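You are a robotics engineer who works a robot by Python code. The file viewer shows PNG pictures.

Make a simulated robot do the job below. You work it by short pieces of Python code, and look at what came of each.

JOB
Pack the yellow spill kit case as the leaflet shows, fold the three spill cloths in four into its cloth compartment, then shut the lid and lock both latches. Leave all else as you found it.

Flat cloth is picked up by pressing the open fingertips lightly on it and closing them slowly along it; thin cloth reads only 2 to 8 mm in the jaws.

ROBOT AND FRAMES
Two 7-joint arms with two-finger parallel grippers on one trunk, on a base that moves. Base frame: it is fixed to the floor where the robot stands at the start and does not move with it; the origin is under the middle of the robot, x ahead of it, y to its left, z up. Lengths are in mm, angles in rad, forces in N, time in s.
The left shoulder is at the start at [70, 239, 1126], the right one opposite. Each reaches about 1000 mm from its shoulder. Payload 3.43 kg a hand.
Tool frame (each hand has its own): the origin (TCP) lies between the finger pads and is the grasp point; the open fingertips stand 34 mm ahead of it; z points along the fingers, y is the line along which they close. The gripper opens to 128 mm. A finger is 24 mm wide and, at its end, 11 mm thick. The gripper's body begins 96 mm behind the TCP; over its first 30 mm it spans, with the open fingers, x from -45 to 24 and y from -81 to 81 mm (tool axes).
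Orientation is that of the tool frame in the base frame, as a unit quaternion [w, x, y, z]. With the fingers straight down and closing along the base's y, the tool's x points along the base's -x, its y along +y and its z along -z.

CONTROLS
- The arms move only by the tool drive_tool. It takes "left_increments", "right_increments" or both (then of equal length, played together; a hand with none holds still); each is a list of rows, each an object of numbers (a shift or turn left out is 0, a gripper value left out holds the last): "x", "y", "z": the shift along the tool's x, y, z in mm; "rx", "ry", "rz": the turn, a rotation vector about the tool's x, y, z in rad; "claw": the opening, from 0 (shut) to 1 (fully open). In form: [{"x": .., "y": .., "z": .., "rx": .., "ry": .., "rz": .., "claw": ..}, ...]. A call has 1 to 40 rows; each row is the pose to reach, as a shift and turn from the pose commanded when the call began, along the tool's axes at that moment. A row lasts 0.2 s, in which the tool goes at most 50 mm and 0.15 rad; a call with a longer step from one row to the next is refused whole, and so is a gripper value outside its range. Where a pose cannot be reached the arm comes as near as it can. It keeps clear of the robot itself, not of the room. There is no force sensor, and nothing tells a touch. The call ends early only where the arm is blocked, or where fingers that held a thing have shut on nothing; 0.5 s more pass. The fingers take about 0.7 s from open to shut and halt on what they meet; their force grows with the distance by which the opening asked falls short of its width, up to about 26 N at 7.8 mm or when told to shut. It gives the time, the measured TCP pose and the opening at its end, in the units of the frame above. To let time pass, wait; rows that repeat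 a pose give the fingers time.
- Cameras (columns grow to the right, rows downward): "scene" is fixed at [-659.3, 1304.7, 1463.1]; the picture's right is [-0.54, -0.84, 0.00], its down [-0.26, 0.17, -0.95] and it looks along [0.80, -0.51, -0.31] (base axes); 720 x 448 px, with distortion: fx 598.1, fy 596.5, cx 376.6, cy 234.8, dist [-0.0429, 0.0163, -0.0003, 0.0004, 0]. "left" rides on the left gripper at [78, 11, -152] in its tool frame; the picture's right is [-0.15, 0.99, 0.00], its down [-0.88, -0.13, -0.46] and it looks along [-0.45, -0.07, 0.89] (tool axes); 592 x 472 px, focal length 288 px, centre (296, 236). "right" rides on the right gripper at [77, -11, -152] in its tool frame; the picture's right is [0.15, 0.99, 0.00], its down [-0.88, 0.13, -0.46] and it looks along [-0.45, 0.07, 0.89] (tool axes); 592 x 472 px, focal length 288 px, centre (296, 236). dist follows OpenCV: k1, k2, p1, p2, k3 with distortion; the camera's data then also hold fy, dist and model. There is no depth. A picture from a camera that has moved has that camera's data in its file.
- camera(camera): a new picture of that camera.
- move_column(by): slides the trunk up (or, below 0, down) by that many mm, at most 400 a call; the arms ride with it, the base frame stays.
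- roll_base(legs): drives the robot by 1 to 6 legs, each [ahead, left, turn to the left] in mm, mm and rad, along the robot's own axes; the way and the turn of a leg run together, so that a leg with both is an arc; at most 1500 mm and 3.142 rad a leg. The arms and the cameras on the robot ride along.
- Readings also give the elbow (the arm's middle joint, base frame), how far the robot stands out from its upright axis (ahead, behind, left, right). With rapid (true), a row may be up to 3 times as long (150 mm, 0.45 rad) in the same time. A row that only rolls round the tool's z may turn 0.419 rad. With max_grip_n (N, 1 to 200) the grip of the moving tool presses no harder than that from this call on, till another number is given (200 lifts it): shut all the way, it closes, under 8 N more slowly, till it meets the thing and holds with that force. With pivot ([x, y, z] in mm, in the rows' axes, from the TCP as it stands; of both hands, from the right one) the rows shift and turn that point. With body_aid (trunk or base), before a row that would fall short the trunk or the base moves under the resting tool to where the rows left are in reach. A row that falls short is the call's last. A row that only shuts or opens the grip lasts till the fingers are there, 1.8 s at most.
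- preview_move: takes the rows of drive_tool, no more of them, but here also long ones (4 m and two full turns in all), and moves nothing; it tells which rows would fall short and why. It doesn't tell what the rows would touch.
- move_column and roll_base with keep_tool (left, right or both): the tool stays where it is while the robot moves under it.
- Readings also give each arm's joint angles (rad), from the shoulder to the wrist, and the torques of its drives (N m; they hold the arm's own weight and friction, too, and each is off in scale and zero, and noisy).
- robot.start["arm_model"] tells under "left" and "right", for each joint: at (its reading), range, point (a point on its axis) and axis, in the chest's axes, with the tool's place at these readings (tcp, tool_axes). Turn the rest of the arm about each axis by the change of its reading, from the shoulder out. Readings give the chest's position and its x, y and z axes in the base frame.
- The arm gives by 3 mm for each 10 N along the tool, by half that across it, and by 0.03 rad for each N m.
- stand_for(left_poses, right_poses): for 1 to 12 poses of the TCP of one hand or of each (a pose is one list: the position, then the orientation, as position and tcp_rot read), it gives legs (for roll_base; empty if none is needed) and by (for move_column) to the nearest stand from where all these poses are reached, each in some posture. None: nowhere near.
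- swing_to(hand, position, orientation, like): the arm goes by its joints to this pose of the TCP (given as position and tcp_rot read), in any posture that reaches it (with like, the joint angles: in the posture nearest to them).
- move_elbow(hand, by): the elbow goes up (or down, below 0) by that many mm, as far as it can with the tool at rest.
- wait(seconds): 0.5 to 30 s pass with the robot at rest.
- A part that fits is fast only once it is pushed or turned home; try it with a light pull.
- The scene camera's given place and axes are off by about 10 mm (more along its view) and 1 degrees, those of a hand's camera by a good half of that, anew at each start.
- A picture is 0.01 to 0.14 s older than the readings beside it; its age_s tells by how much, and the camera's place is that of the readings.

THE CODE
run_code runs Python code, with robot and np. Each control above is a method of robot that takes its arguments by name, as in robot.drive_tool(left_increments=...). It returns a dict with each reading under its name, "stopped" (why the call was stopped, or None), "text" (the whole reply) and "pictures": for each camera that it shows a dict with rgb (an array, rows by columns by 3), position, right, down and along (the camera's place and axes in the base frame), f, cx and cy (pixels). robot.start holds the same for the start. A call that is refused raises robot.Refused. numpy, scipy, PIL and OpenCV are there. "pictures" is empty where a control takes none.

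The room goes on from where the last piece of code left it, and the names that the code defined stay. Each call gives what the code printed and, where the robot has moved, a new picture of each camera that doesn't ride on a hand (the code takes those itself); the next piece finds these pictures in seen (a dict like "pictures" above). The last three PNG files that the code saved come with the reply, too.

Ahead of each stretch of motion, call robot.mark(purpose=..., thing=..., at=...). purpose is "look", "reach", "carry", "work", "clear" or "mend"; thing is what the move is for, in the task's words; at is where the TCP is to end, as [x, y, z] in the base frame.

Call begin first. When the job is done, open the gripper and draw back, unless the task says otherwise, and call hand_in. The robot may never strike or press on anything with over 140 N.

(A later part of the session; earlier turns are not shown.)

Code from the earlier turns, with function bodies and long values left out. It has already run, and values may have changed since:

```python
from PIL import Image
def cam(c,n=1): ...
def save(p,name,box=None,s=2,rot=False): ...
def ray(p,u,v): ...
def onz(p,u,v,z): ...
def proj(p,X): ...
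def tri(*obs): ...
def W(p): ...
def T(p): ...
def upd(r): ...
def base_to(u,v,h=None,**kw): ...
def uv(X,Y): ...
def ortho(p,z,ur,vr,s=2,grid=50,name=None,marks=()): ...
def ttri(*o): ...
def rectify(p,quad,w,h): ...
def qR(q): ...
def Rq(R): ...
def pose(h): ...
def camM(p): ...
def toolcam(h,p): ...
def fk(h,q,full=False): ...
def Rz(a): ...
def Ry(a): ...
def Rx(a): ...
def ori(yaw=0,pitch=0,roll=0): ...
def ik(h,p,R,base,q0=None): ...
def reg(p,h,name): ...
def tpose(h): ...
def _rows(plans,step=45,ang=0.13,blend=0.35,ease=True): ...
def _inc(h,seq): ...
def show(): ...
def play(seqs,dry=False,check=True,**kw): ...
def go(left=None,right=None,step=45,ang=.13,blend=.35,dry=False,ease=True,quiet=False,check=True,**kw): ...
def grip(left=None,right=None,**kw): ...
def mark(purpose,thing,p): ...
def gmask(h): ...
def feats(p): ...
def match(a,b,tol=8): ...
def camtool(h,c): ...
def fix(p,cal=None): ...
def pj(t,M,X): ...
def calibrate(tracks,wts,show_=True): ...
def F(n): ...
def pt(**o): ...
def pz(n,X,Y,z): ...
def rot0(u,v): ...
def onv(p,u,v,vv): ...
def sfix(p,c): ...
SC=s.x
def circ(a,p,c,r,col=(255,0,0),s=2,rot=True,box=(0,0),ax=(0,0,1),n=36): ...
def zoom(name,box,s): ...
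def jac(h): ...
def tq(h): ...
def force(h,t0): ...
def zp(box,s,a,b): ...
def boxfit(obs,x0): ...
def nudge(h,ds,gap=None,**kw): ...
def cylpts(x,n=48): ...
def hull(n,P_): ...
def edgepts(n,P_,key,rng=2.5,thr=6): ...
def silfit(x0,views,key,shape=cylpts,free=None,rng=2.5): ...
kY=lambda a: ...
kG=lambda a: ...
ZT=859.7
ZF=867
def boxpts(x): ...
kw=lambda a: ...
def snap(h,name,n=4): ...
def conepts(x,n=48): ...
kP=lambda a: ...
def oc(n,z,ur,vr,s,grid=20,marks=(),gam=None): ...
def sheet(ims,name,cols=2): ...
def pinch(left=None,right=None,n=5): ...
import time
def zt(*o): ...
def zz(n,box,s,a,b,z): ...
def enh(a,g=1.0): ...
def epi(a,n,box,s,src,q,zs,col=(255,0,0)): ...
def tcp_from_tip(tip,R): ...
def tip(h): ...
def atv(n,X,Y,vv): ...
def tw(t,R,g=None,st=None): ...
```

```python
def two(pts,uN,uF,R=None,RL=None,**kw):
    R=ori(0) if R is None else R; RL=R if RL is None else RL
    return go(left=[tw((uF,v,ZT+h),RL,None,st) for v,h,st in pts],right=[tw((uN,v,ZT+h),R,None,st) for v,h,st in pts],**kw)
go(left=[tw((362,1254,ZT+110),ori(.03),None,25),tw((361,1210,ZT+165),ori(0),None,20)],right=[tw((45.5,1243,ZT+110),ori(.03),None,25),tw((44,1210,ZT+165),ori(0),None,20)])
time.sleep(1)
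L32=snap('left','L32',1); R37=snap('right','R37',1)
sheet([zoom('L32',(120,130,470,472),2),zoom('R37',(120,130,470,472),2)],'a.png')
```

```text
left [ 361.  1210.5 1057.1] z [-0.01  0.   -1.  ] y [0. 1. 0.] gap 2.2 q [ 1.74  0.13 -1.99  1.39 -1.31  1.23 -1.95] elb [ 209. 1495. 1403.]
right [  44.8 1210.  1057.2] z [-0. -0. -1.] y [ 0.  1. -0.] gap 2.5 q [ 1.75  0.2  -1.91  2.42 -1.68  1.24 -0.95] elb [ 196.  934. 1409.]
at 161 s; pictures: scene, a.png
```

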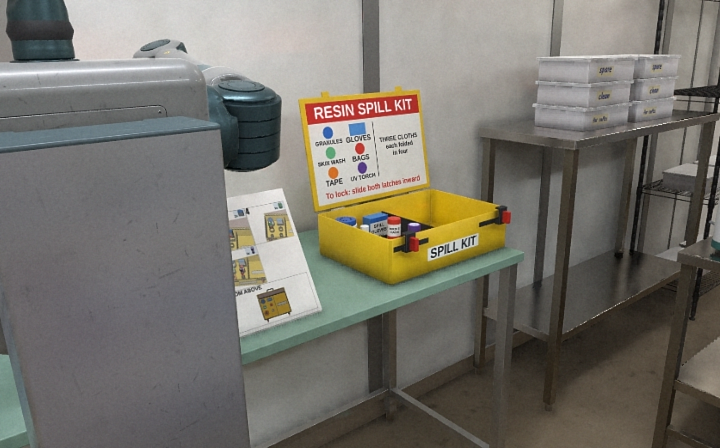

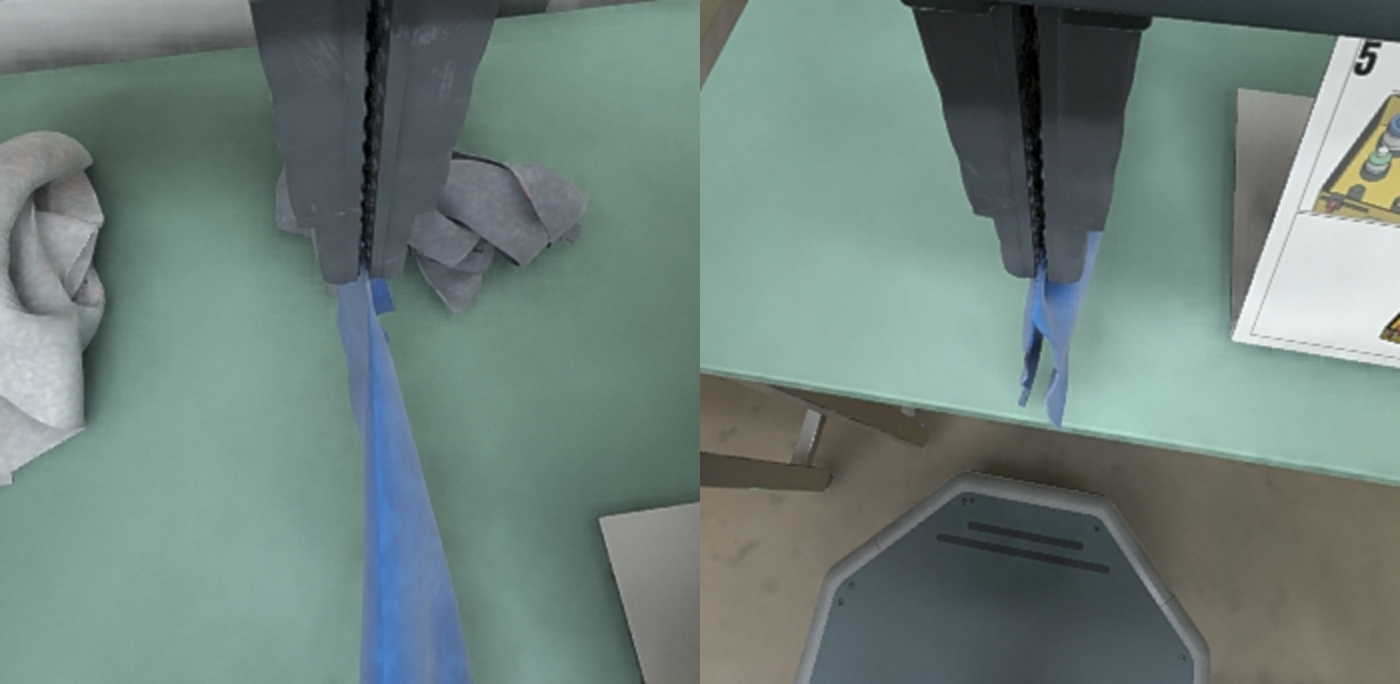

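```python
two([(1218,138,20),(1258,100,20),(1322,34,20),(1348,7,12)],44.5,361)
mark('clear','blue cloth',(200,1285,1060))
go(left=[tw((361,1353,ZT+9),ori(0),26,3),tw((361,1357,ZT+60),ori(0),34),tw((400,1430,ZT+270),ori(0),44)],
   right=[tw((44.5,1353,ZT+9),ori(0),26,3),tw((46,1357,ZT+60),ori(0),34),tw((170,1285,ZT+190),ori(-1.2),44)])
L33=snap('left','L33',2); R38=snap('right','R38',2)
sheet([oc(n,864,(-30,450),(1120,1480),2) for n in('L33','R38')],'a.png')
```

```text
left [ 361.5 1347.8  900.7] z [ 0. -0. -1.] y [ 0.  1. -0.] gap 2.3 q [ 1.56  0.35 -2.14  1.45 -1.52  1.   -2.03] elb [ 199. 1588. 1320.]
right [  44.5 1348.   900.2] z [-0. -0. -1.] y [-0.01  1.   -0.  ] gap 2.4 q [ 1.44 -0.14 -2.07  1.97 -1.9   1.2  -0.96] elb [ 193. 1076. 1272.]
left [ 399.1 1428.7 1164.3] z [-0.  0. -1.] y [-0.01  1.    0.  ] gap 43.2 q [ 1.93  0.52 -2.01  1.48 -1.24  1.36 -2.27] elb [ 154. 1659. 1464.]
right [ 169.2 1284.9 1085. ] z [ 0.01  0.   -1.  ] y [0.93 0.36 0.01] gap 43.5 q [ 1.71  0.16 -1.77  1.98 -1.53  1.35 -0.15] elb [ 201.  955. 1393.]
at 168 s; pictures: scene, a.png
```

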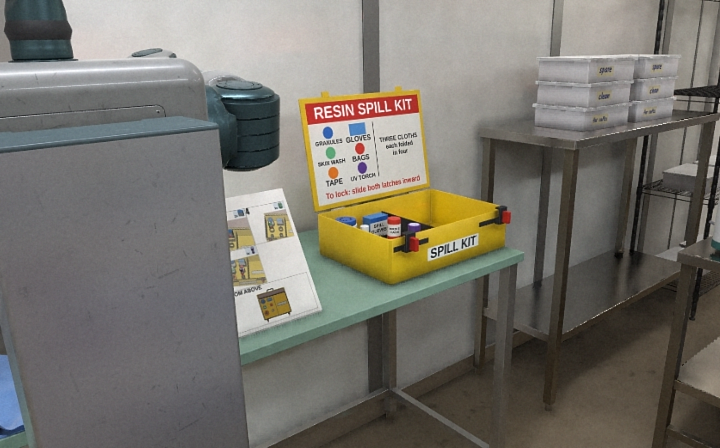

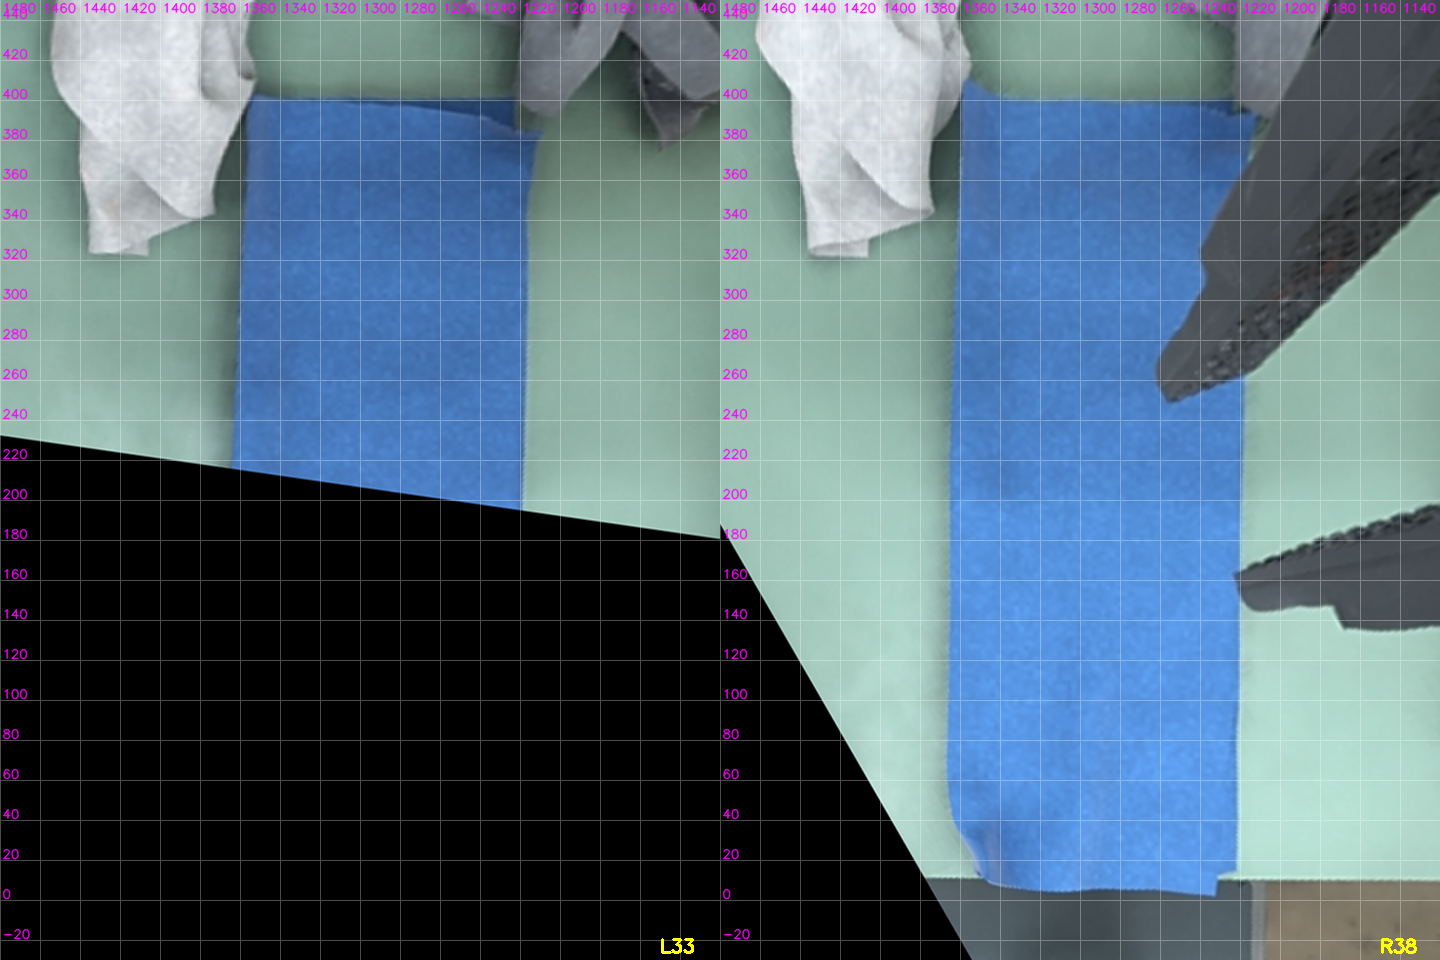

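```python
mark('work','blue cloth',(203.5,1292,895))
Rc=ori(-np.pi/2-.015)
go(right=[((203.5,1292,914),Rc,52),((203.5,1292,894.5),Rc,52,8)],blend=0)
pinch(right=True,n=6)
L34=snap('left','L34',1); R39=snap('right','R39',1)
save(R39,'r.png',rot=True)
```

```text
left [ 398.5 1428.8 1164.3] z [-0.  0. -1.] y [-0.01  1.    0.  ] gap 43.2 q [ 1.94  0.52 -2.03  1.48 -1.23  1.35 -2.28] elb [ 154. 1658. 1466.]
right [ 203.  1291.4  896.1] z [ 0.   -0.01 -1.  ] y [ 1.   -0.02  0.  ] gap 50.5 q [ 1.42  0.09 -1.97  1.71 -1.79  1.2   0.12] elb [ 199.  981. 1266.]
gaps 43.2 8.5 [ 398.8 1428.9 1164. ] [ 203.8 1292.   897.4]
at 173 s; pictures: scene, r.png
```

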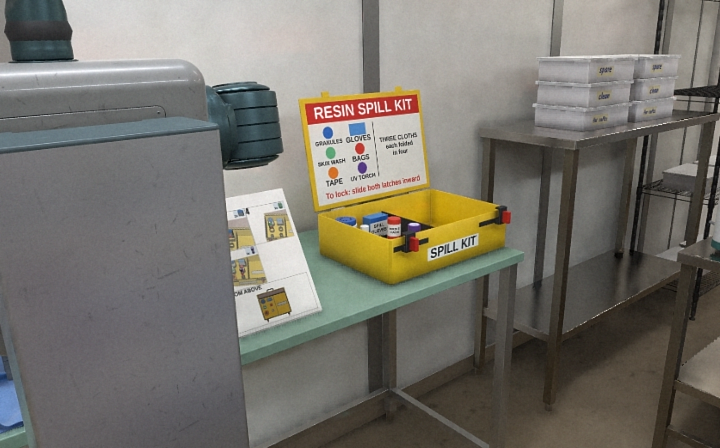

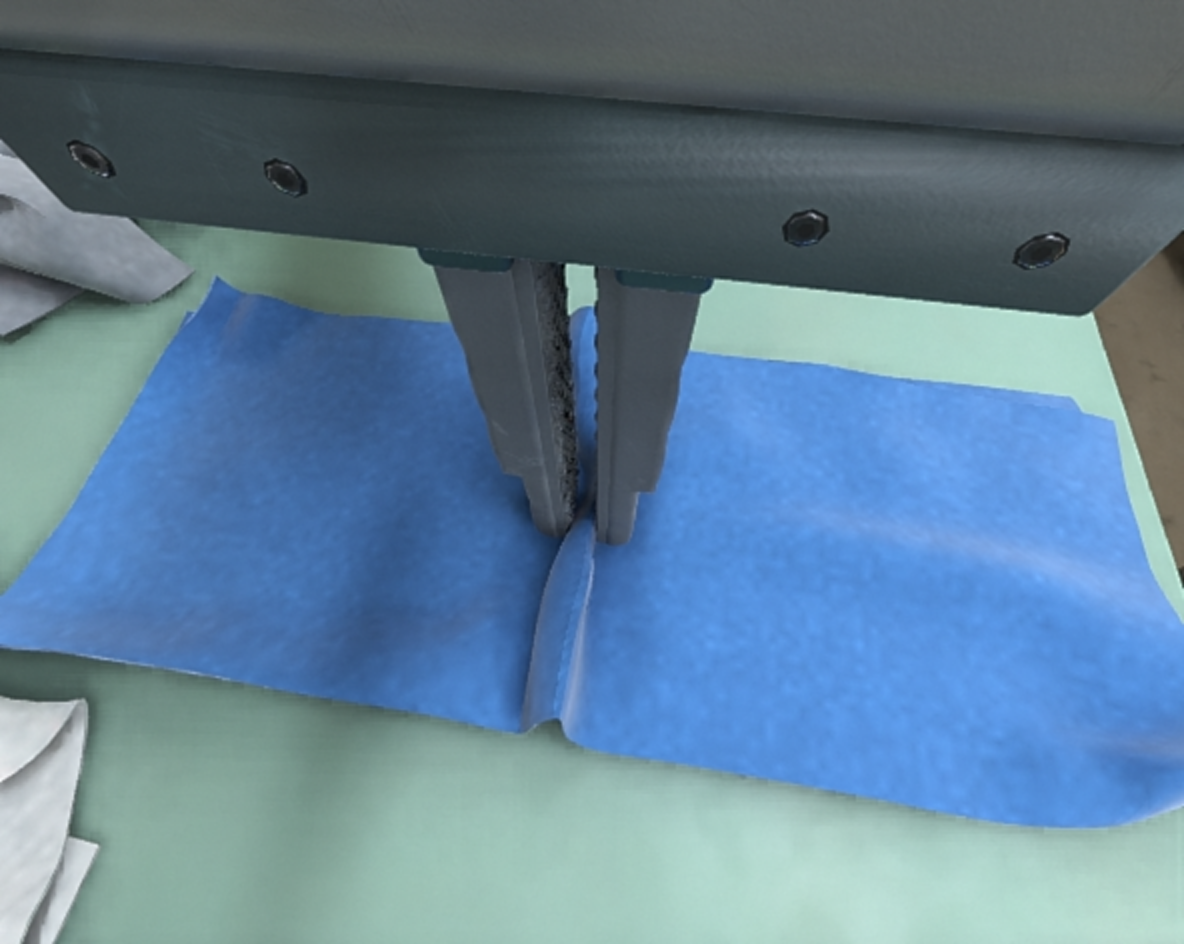

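```python
mark('carry','blue cloth',(280,125,905))
Rc=ori(-np.pi/2)
go(right=[((204,1292,1060),Rc,None,28),((225,1285,1140),Rc,None,28),((320,1150,1240),Rc,None,35)],left=[(None,None),(None,None),((380,1450,1220),ori())])
time.sleep(1)
L35=snap('left','L35',1); R40=snap('right','R40',1)
sheet([zoom('L35',(292,130,592,430),2.3),zoom('R40',(150,170,450,470),2.3)],'a.png')
```

```text
left [ 381.  1449.7 1219.6] z [-0.  0. -1.] y [0. 1. 0.] gap 43.2 q [ 2.02  0.58 -2.    1.52 -1.19  1.44 -2.29] elb [ 131. 1681. 1493.]
right [ 321.6 1149.9 1236.5] z [-0. -0. -1.] y [ 1. -0. -0.] gap 3.5 q [ 1.87  0.41 -1.65  1.63 -1.3   1.6  -0.38] elb [ 162.  848. 1459.]
at 179 s; pictures: scene, a.png
```

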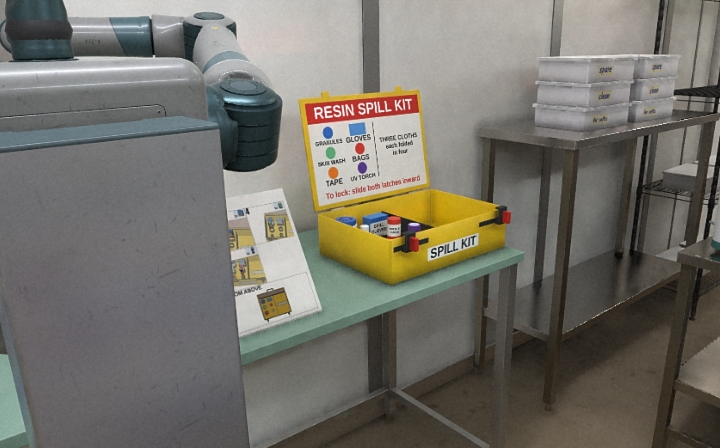

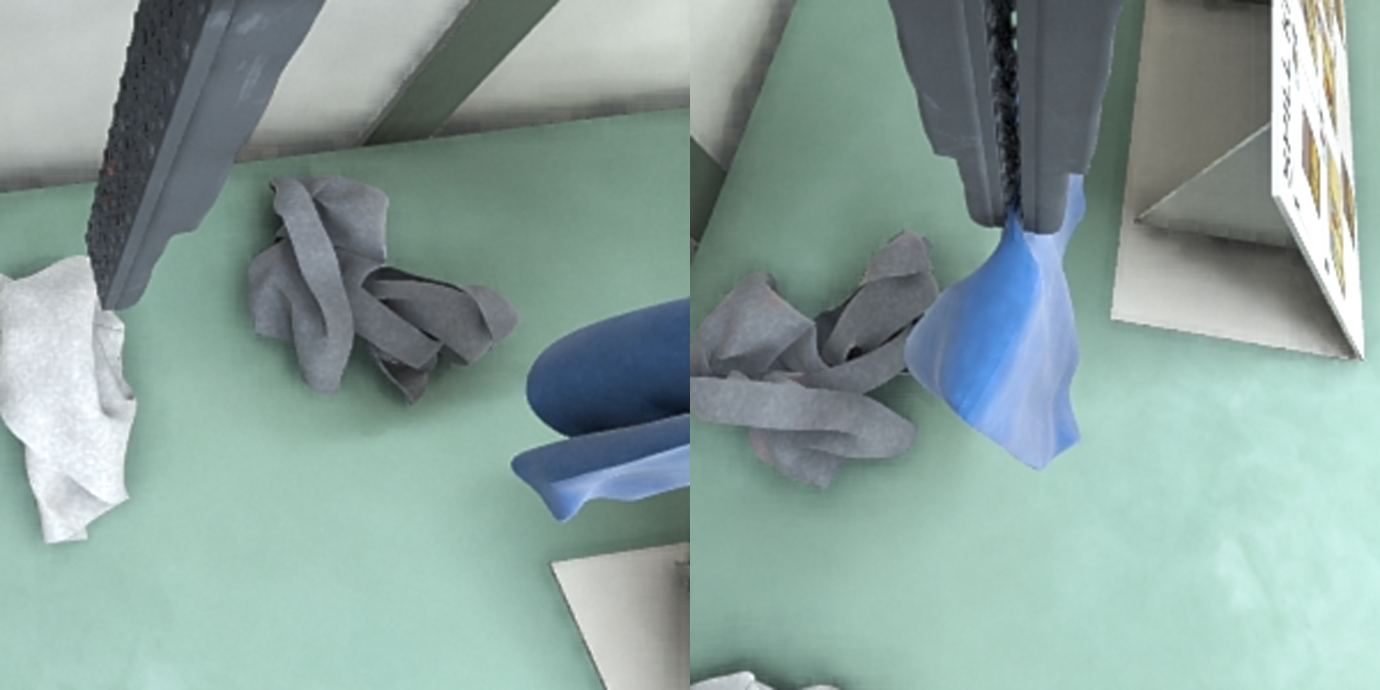

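```python
mark('look','blue cloth',(270,1420,1160))
go(left=[((270,1420,1160),ori(0,0,-.7),20)])
L36=snap('left','L36',2); R41=snap('right','R41',1); save(L36,'l.png',rot=True)
```

```text
left [ 269.7 1420.  1159.4] z [ 0.   -0.65 -0.76] y [ 0.    0.76 -0.65] gap 19.2 q [ 1.76  1.02 -1.83  1.95 -1.01  0.92 -2.42] elb [  38. 1820. 1381.]
right [ 321.3 1149.8 1236.3] z [-0. -0. -1.] y [ 1. -0. -0.] gap 3.5 q [ 1.87  0.41 -1.65  1.63 -1.3   1.6  -0.38] elb [ 162.  848. 1459.]
at 181 s; pictures: scene, l.png
```

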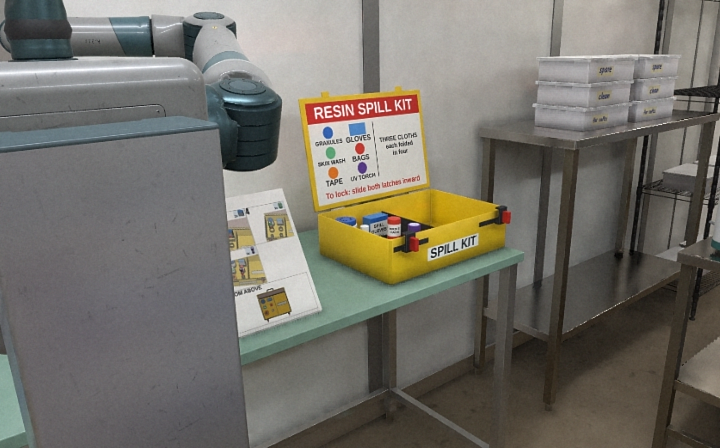

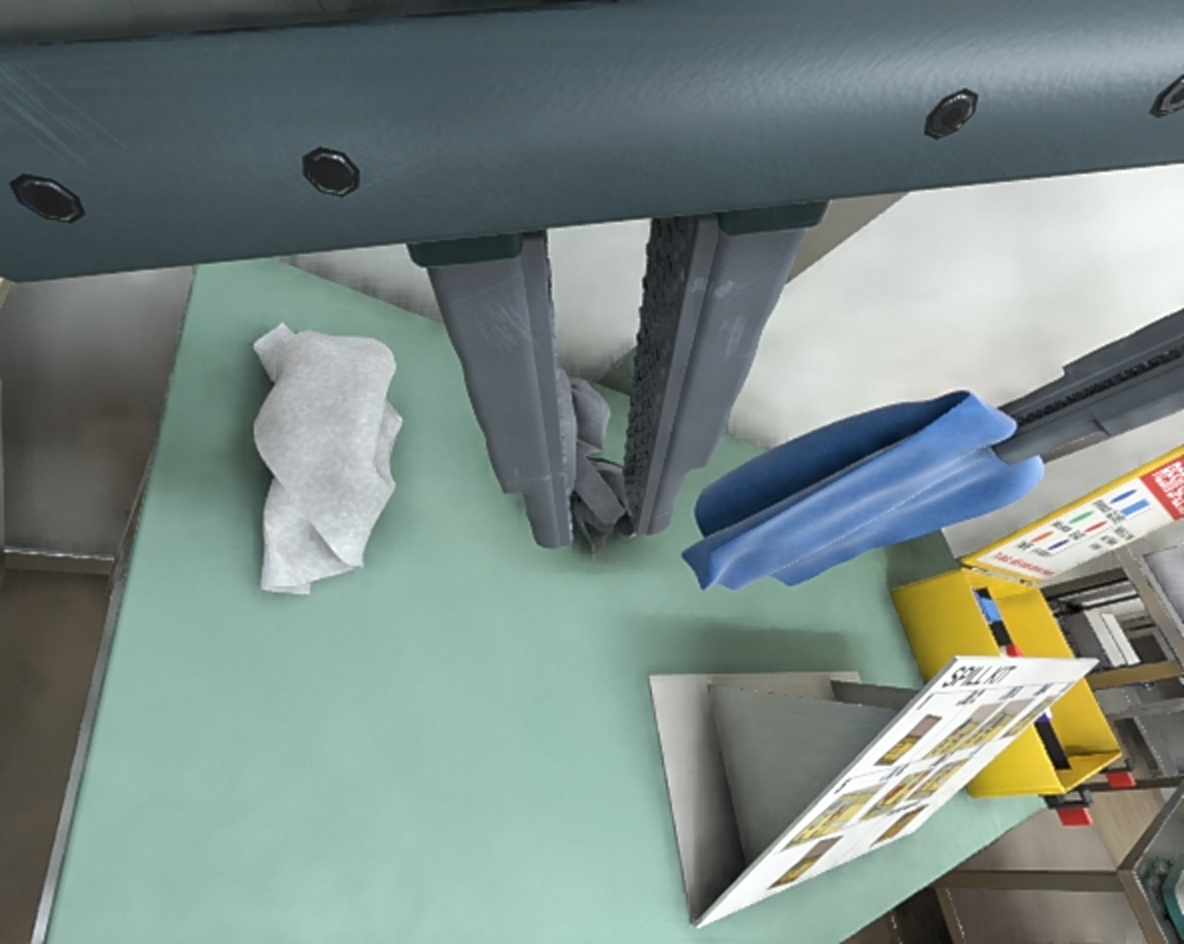

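```python
L36=snap('left','L36',8)
a=enh(zoom('L36',(325,175,545,310),6.5)); Image.fromarray(np.ascontiguousarray(np.rot90(a))).save('a.png')
Image.fromarray(enh(zoom('R41',(220,220,340,390),6))).save('b.png')
```

```text
at 181 s; pictures: a.png, b.png
```

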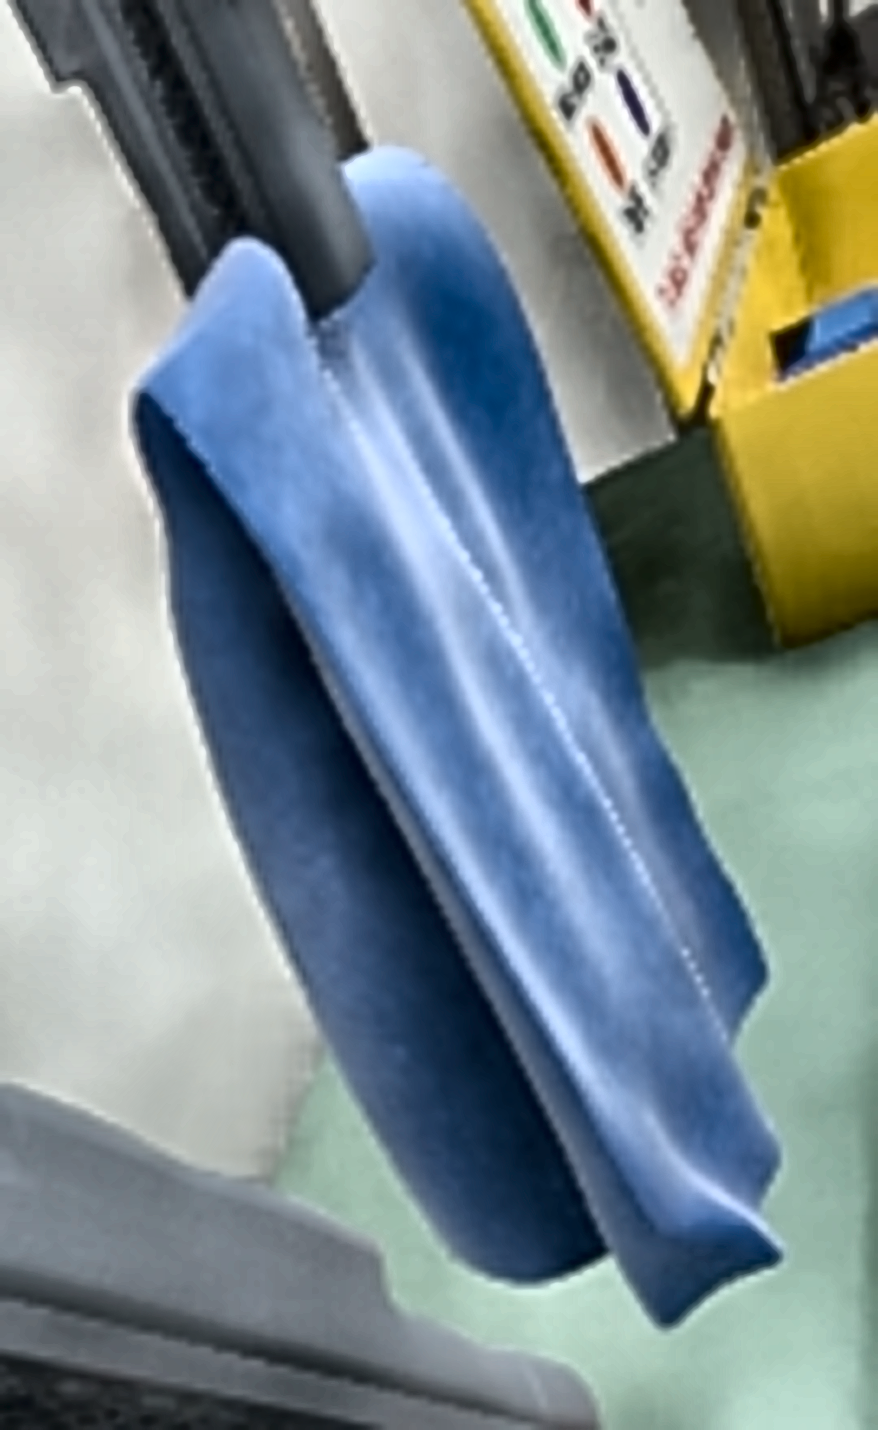

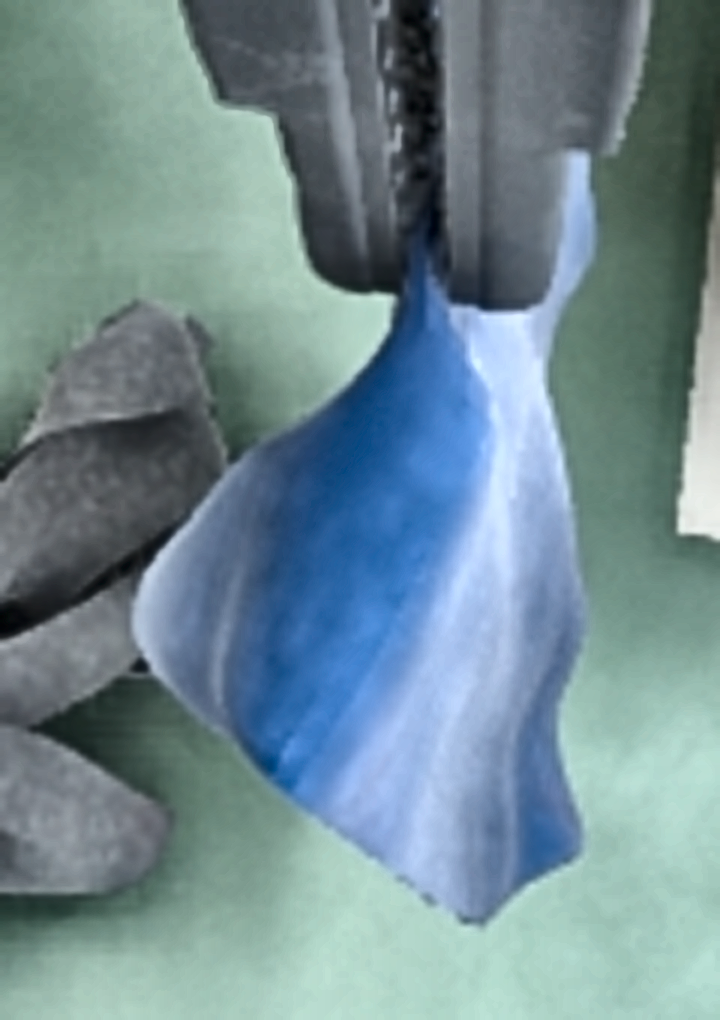

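```python
mark('carry','blue cloth',(300,125,912))
go(left=[((330,1430,1230),ori(),50)],right=[((318,1050,1245),Rc)],step=30)
base_to(-290,720,0.121)
go(right=[((270,380,1245),Rc),((112,124,1235),Rc),((104,124,1105),Rc,None,25)],step=35)
time.sleep(1.5)
R42=snap('right','R42',1); save(R42,'r.png',rot=True)
S1=sfix(cam('scene',3),SC); save(S1,'a.png',(290,60,560,300),4)
```

```text
left [ 329.8 1430.2 1230. ] z [-0.  0. -1.] y [-0.  1.  0.] gap 51.1 q [ 2.07  0.62 -1.98  1.71 -1.19  1.42 -2.14] elb [ 116. 1695. 1506.]
right [ 318.1 1050.7 1244.7] z [-0. -0. -1.] y [ 1. -0. -0.] gap 3.5 q [ 1.88  0.61 -1.65  1.7  -1.31  1.64 -0.5 ] elb [ 125.  771. 1452.]
base [-291.01  710.85    0.  ] 0.128
left [ 325.6  919.  1230.5] z [-0.  0. -1.] y [-0.02  1.    0.  ] gap 51.1 q [ 2.07  0.62 -1.98  1.7  -1.19  1.43 -2.15] elb [ 107. 1179. 1505.]
right [ 103.5  124.6 1105.5] z [ 0.  0. -1.] y [1. 0. 0.] gap 3.5 q [ 1.75  1.68 -1.72  2.01 -1.58  1.6  -1.23] elb [-229.   45. 1334.]
at 194 s; pictures: scene, r.png, a.png
```

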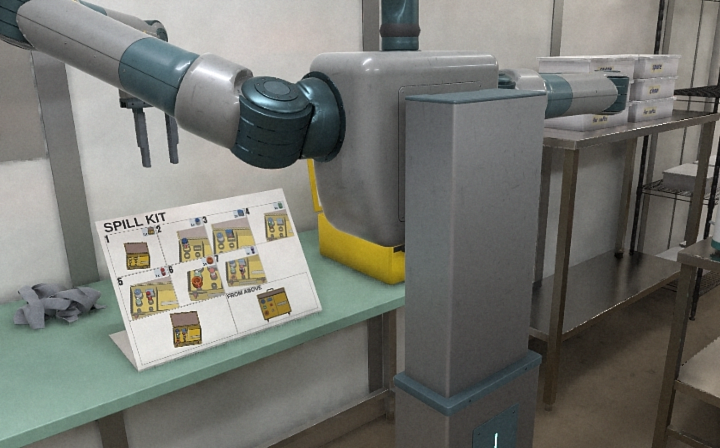

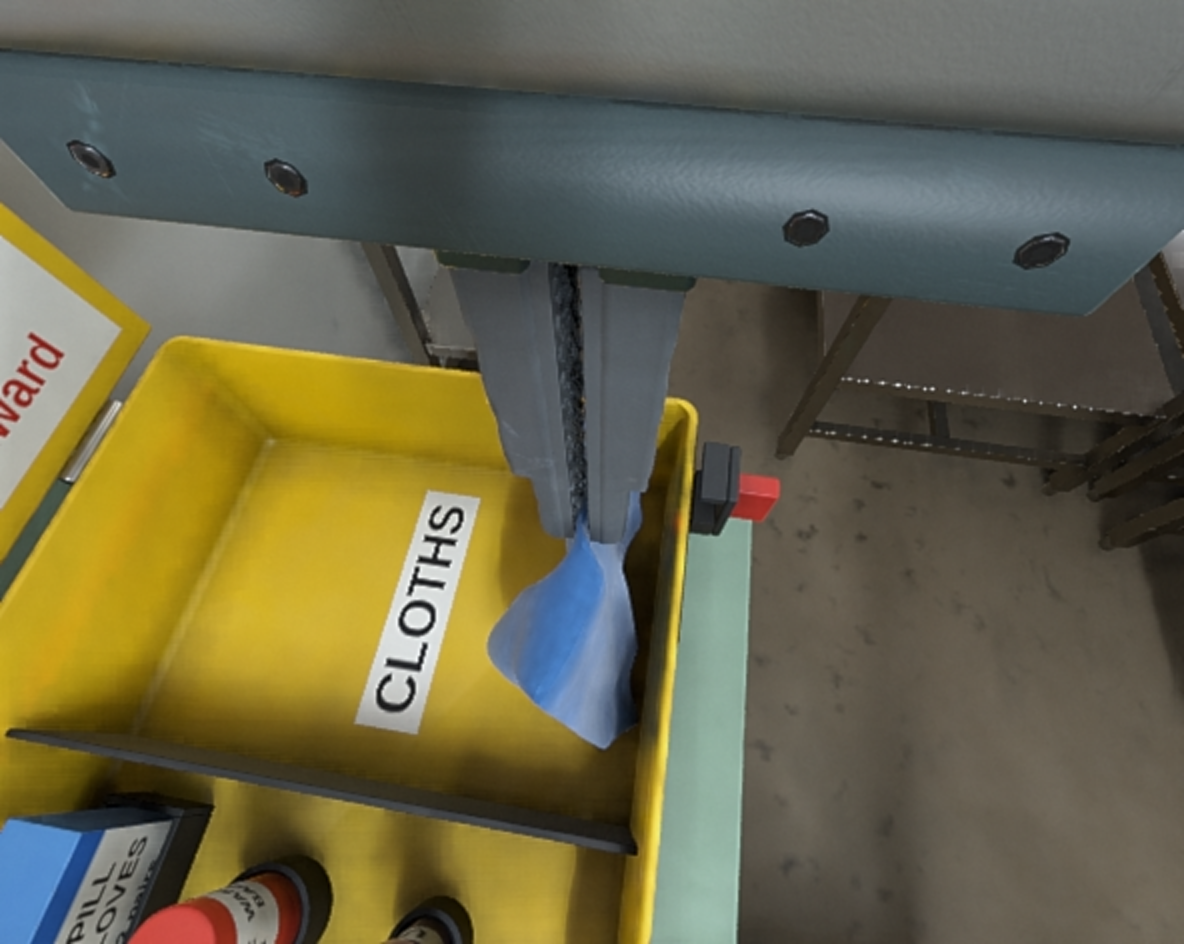

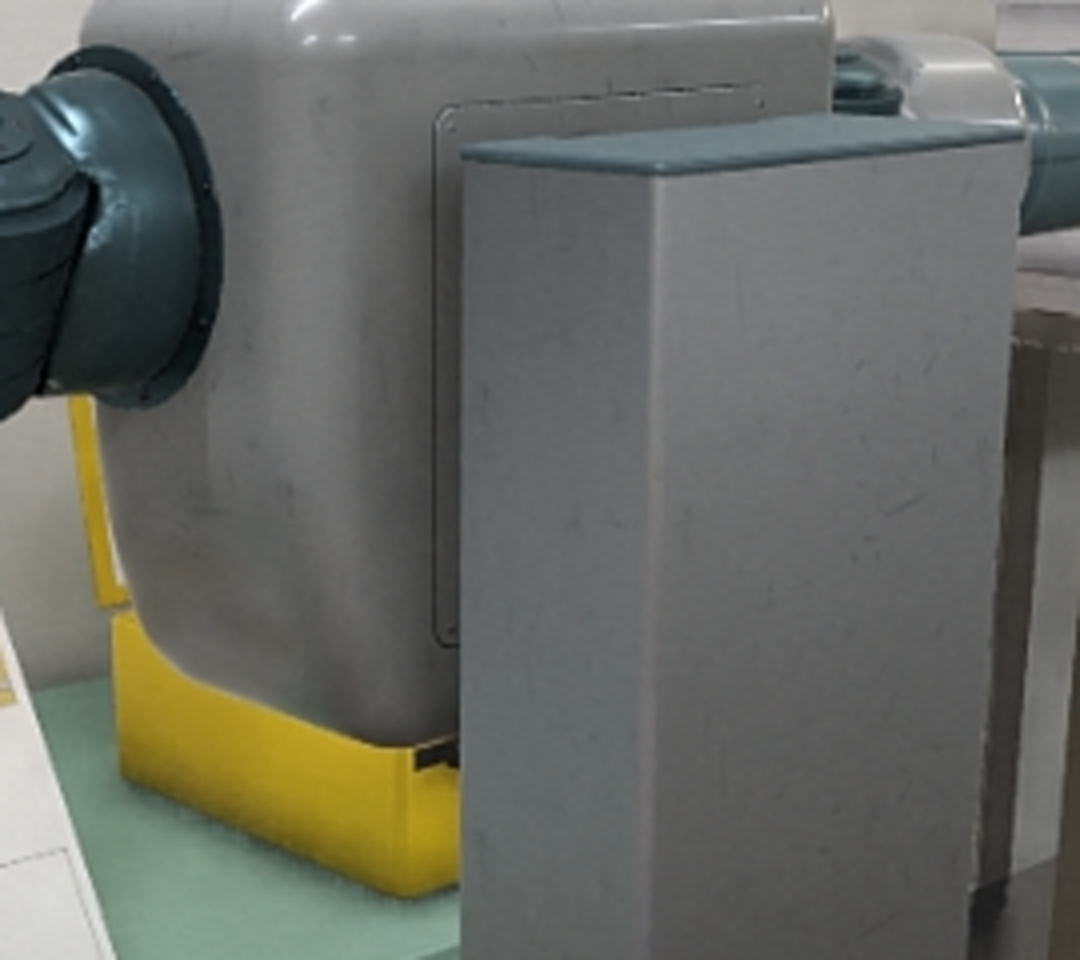

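```python
def lay(pts,v=124,R=None):
    R=Rc if R is None else R
    return go(right=[tw((u,v,ZF+h),R,None,st) for u,h,st in pts])
lay([(110,184,15),(150,162,18),(215,108,20),(280,42,20),(303,14,12)])
R43=snap('right','R43',1); save(R43,'r.png',rot=True)
```

```text
left [ 325.3  919.1 1230.7] z [ 0.  0. -1.] y [-0.02  1.    0.  ] gap 51.1 q [ 2.07  0.62 -1.98  1.71 -1.19  1.43 -2.14] elb [ 107. 1180. 1505.]
right [303.2 122.6 915.5] z [-0. -0. -1.] y [ 1. -0. -0.] gap 3.6 q [ 1.48  1.11 -1.98  1.3  -1.48  1.08 -1.39] elb [  -1.  104. 1309.]
at 198 s; pictures: scene, r.png
```

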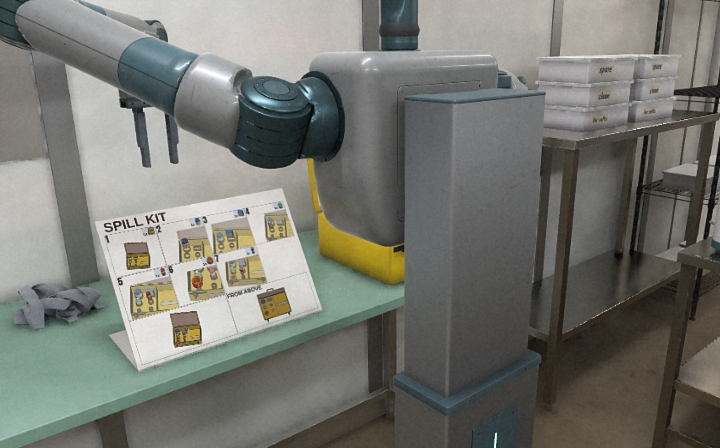

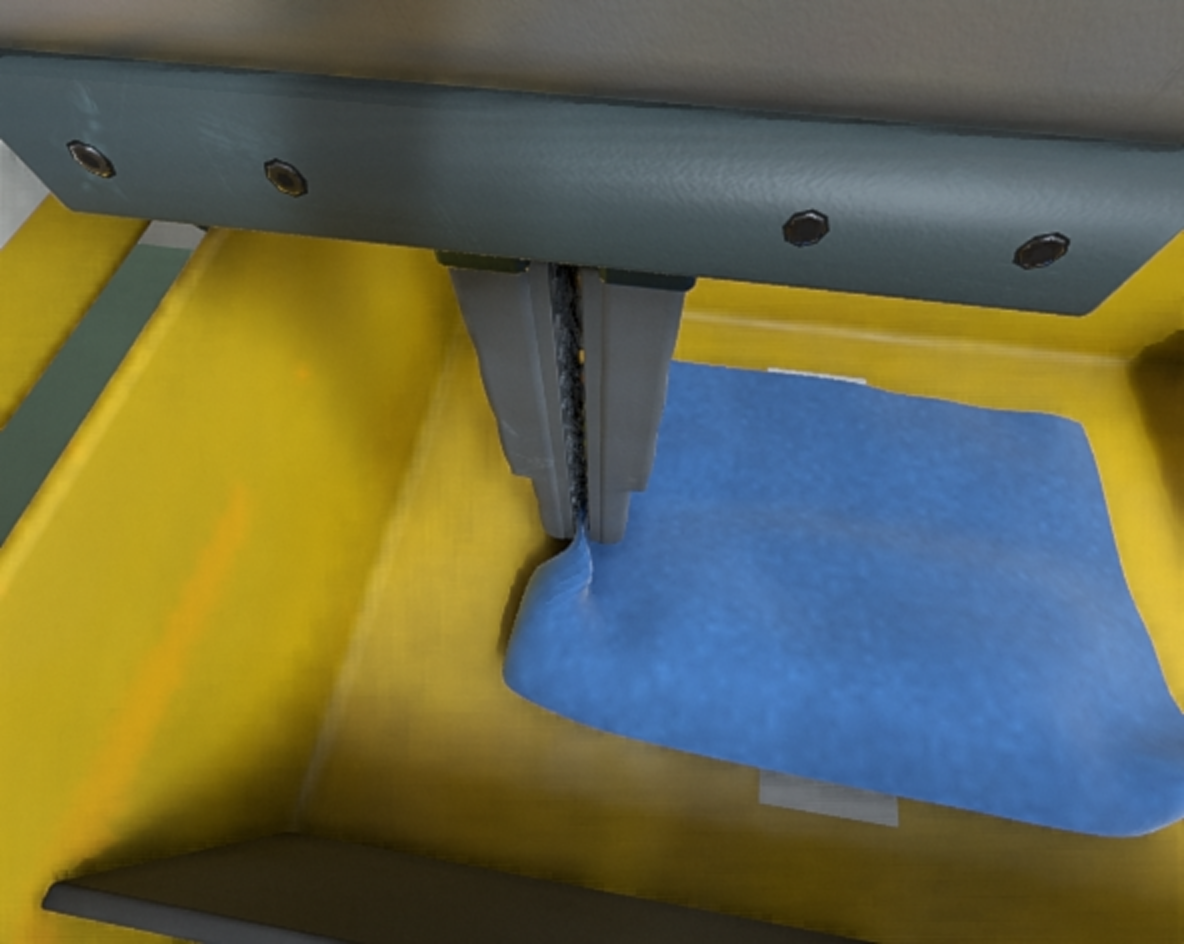

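```python
mark('clear','blue cloth',(220,160,1100))
go(right=[tw((309,123,ZF+16),Rc,28,3),tw((306,123,ZF+70),Rc,34),tw((215,60,ZF+200),Rc,110)])
R44=snap('right','R44',3); save(R44,'r.png',rot=True)
sheet([oc('R44',875,(50,390),(0,250),3.2)],'a.png',1)
```

```text
left [ 326.   918.9 1230.2] z [-0.  0. -1.] y [-0.02  1.    0.  ] gap 51.1 q [ 2.07  0.62 -1.98  1.71 -1.19  1.43 -2.15] elb [ 107. 1180. 1505.]
right [ 215.2   60.4 1100.7] z [-0.  0. -1.] y [ 1.  0. -0.] gap 110.0 q [ 1.79  1.44 -1.83  1.56 -1.54  1.53 -1.45] elb [-127.   54. 1353.]
at 201 s; pictures: scene, r.png, a.png
```

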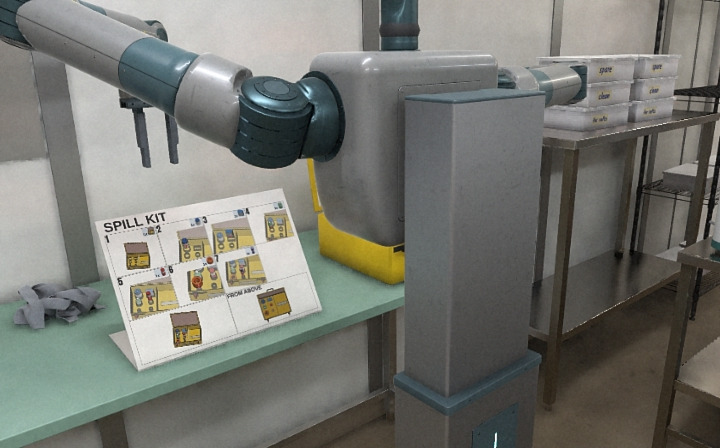

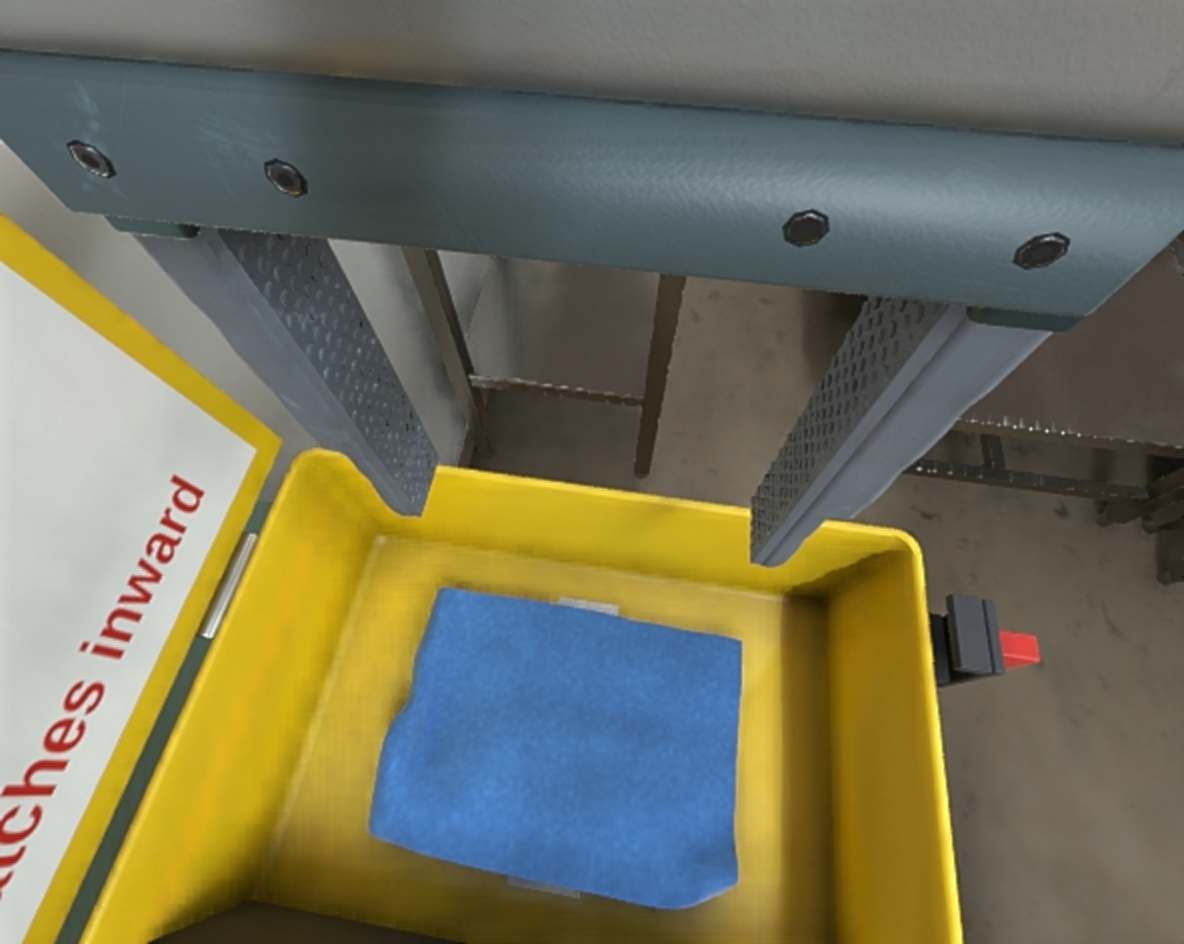

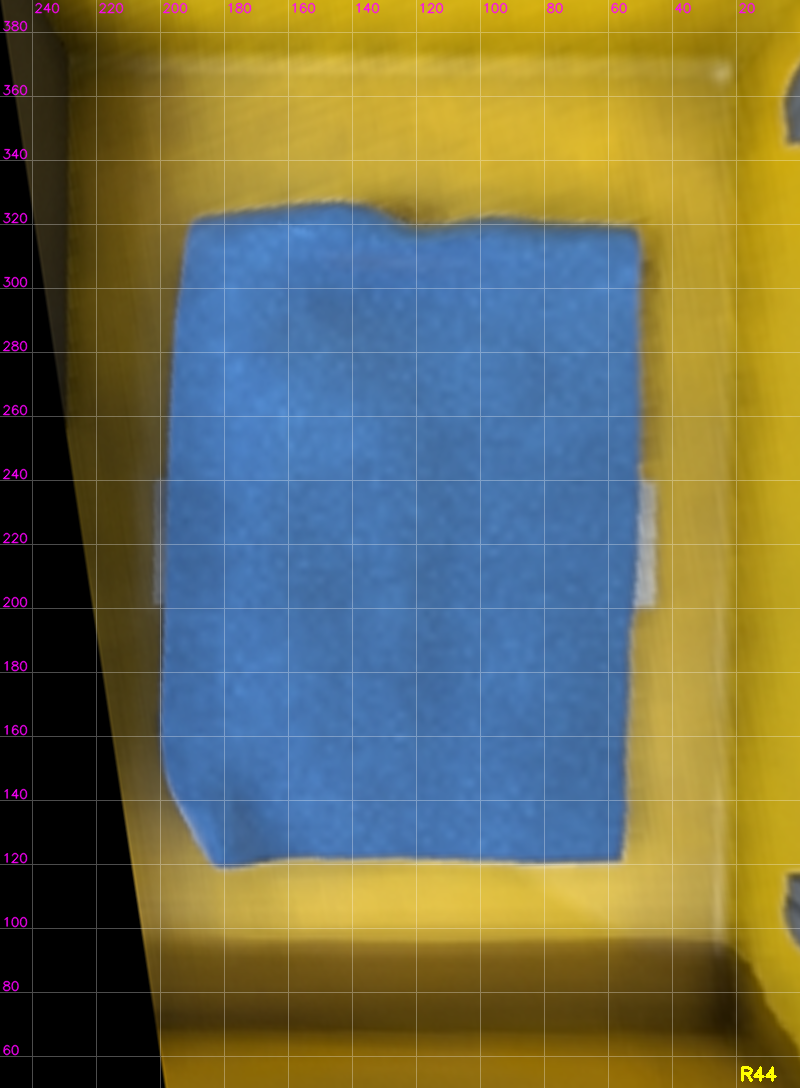

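```python
sheet([enh(oc(n,866,(300,600),(1330,1510),2.6)) for n in('L33','R38','L36','L25','L27','L32')],'a.png',3)
sheet([enh(oc(n,868,(350,620),(1030,1290),2.6)) for n in('L35','L28','R3','L33')],'b.png',2)
```

```text
at 201 s; pictures: a.png, b.png
```

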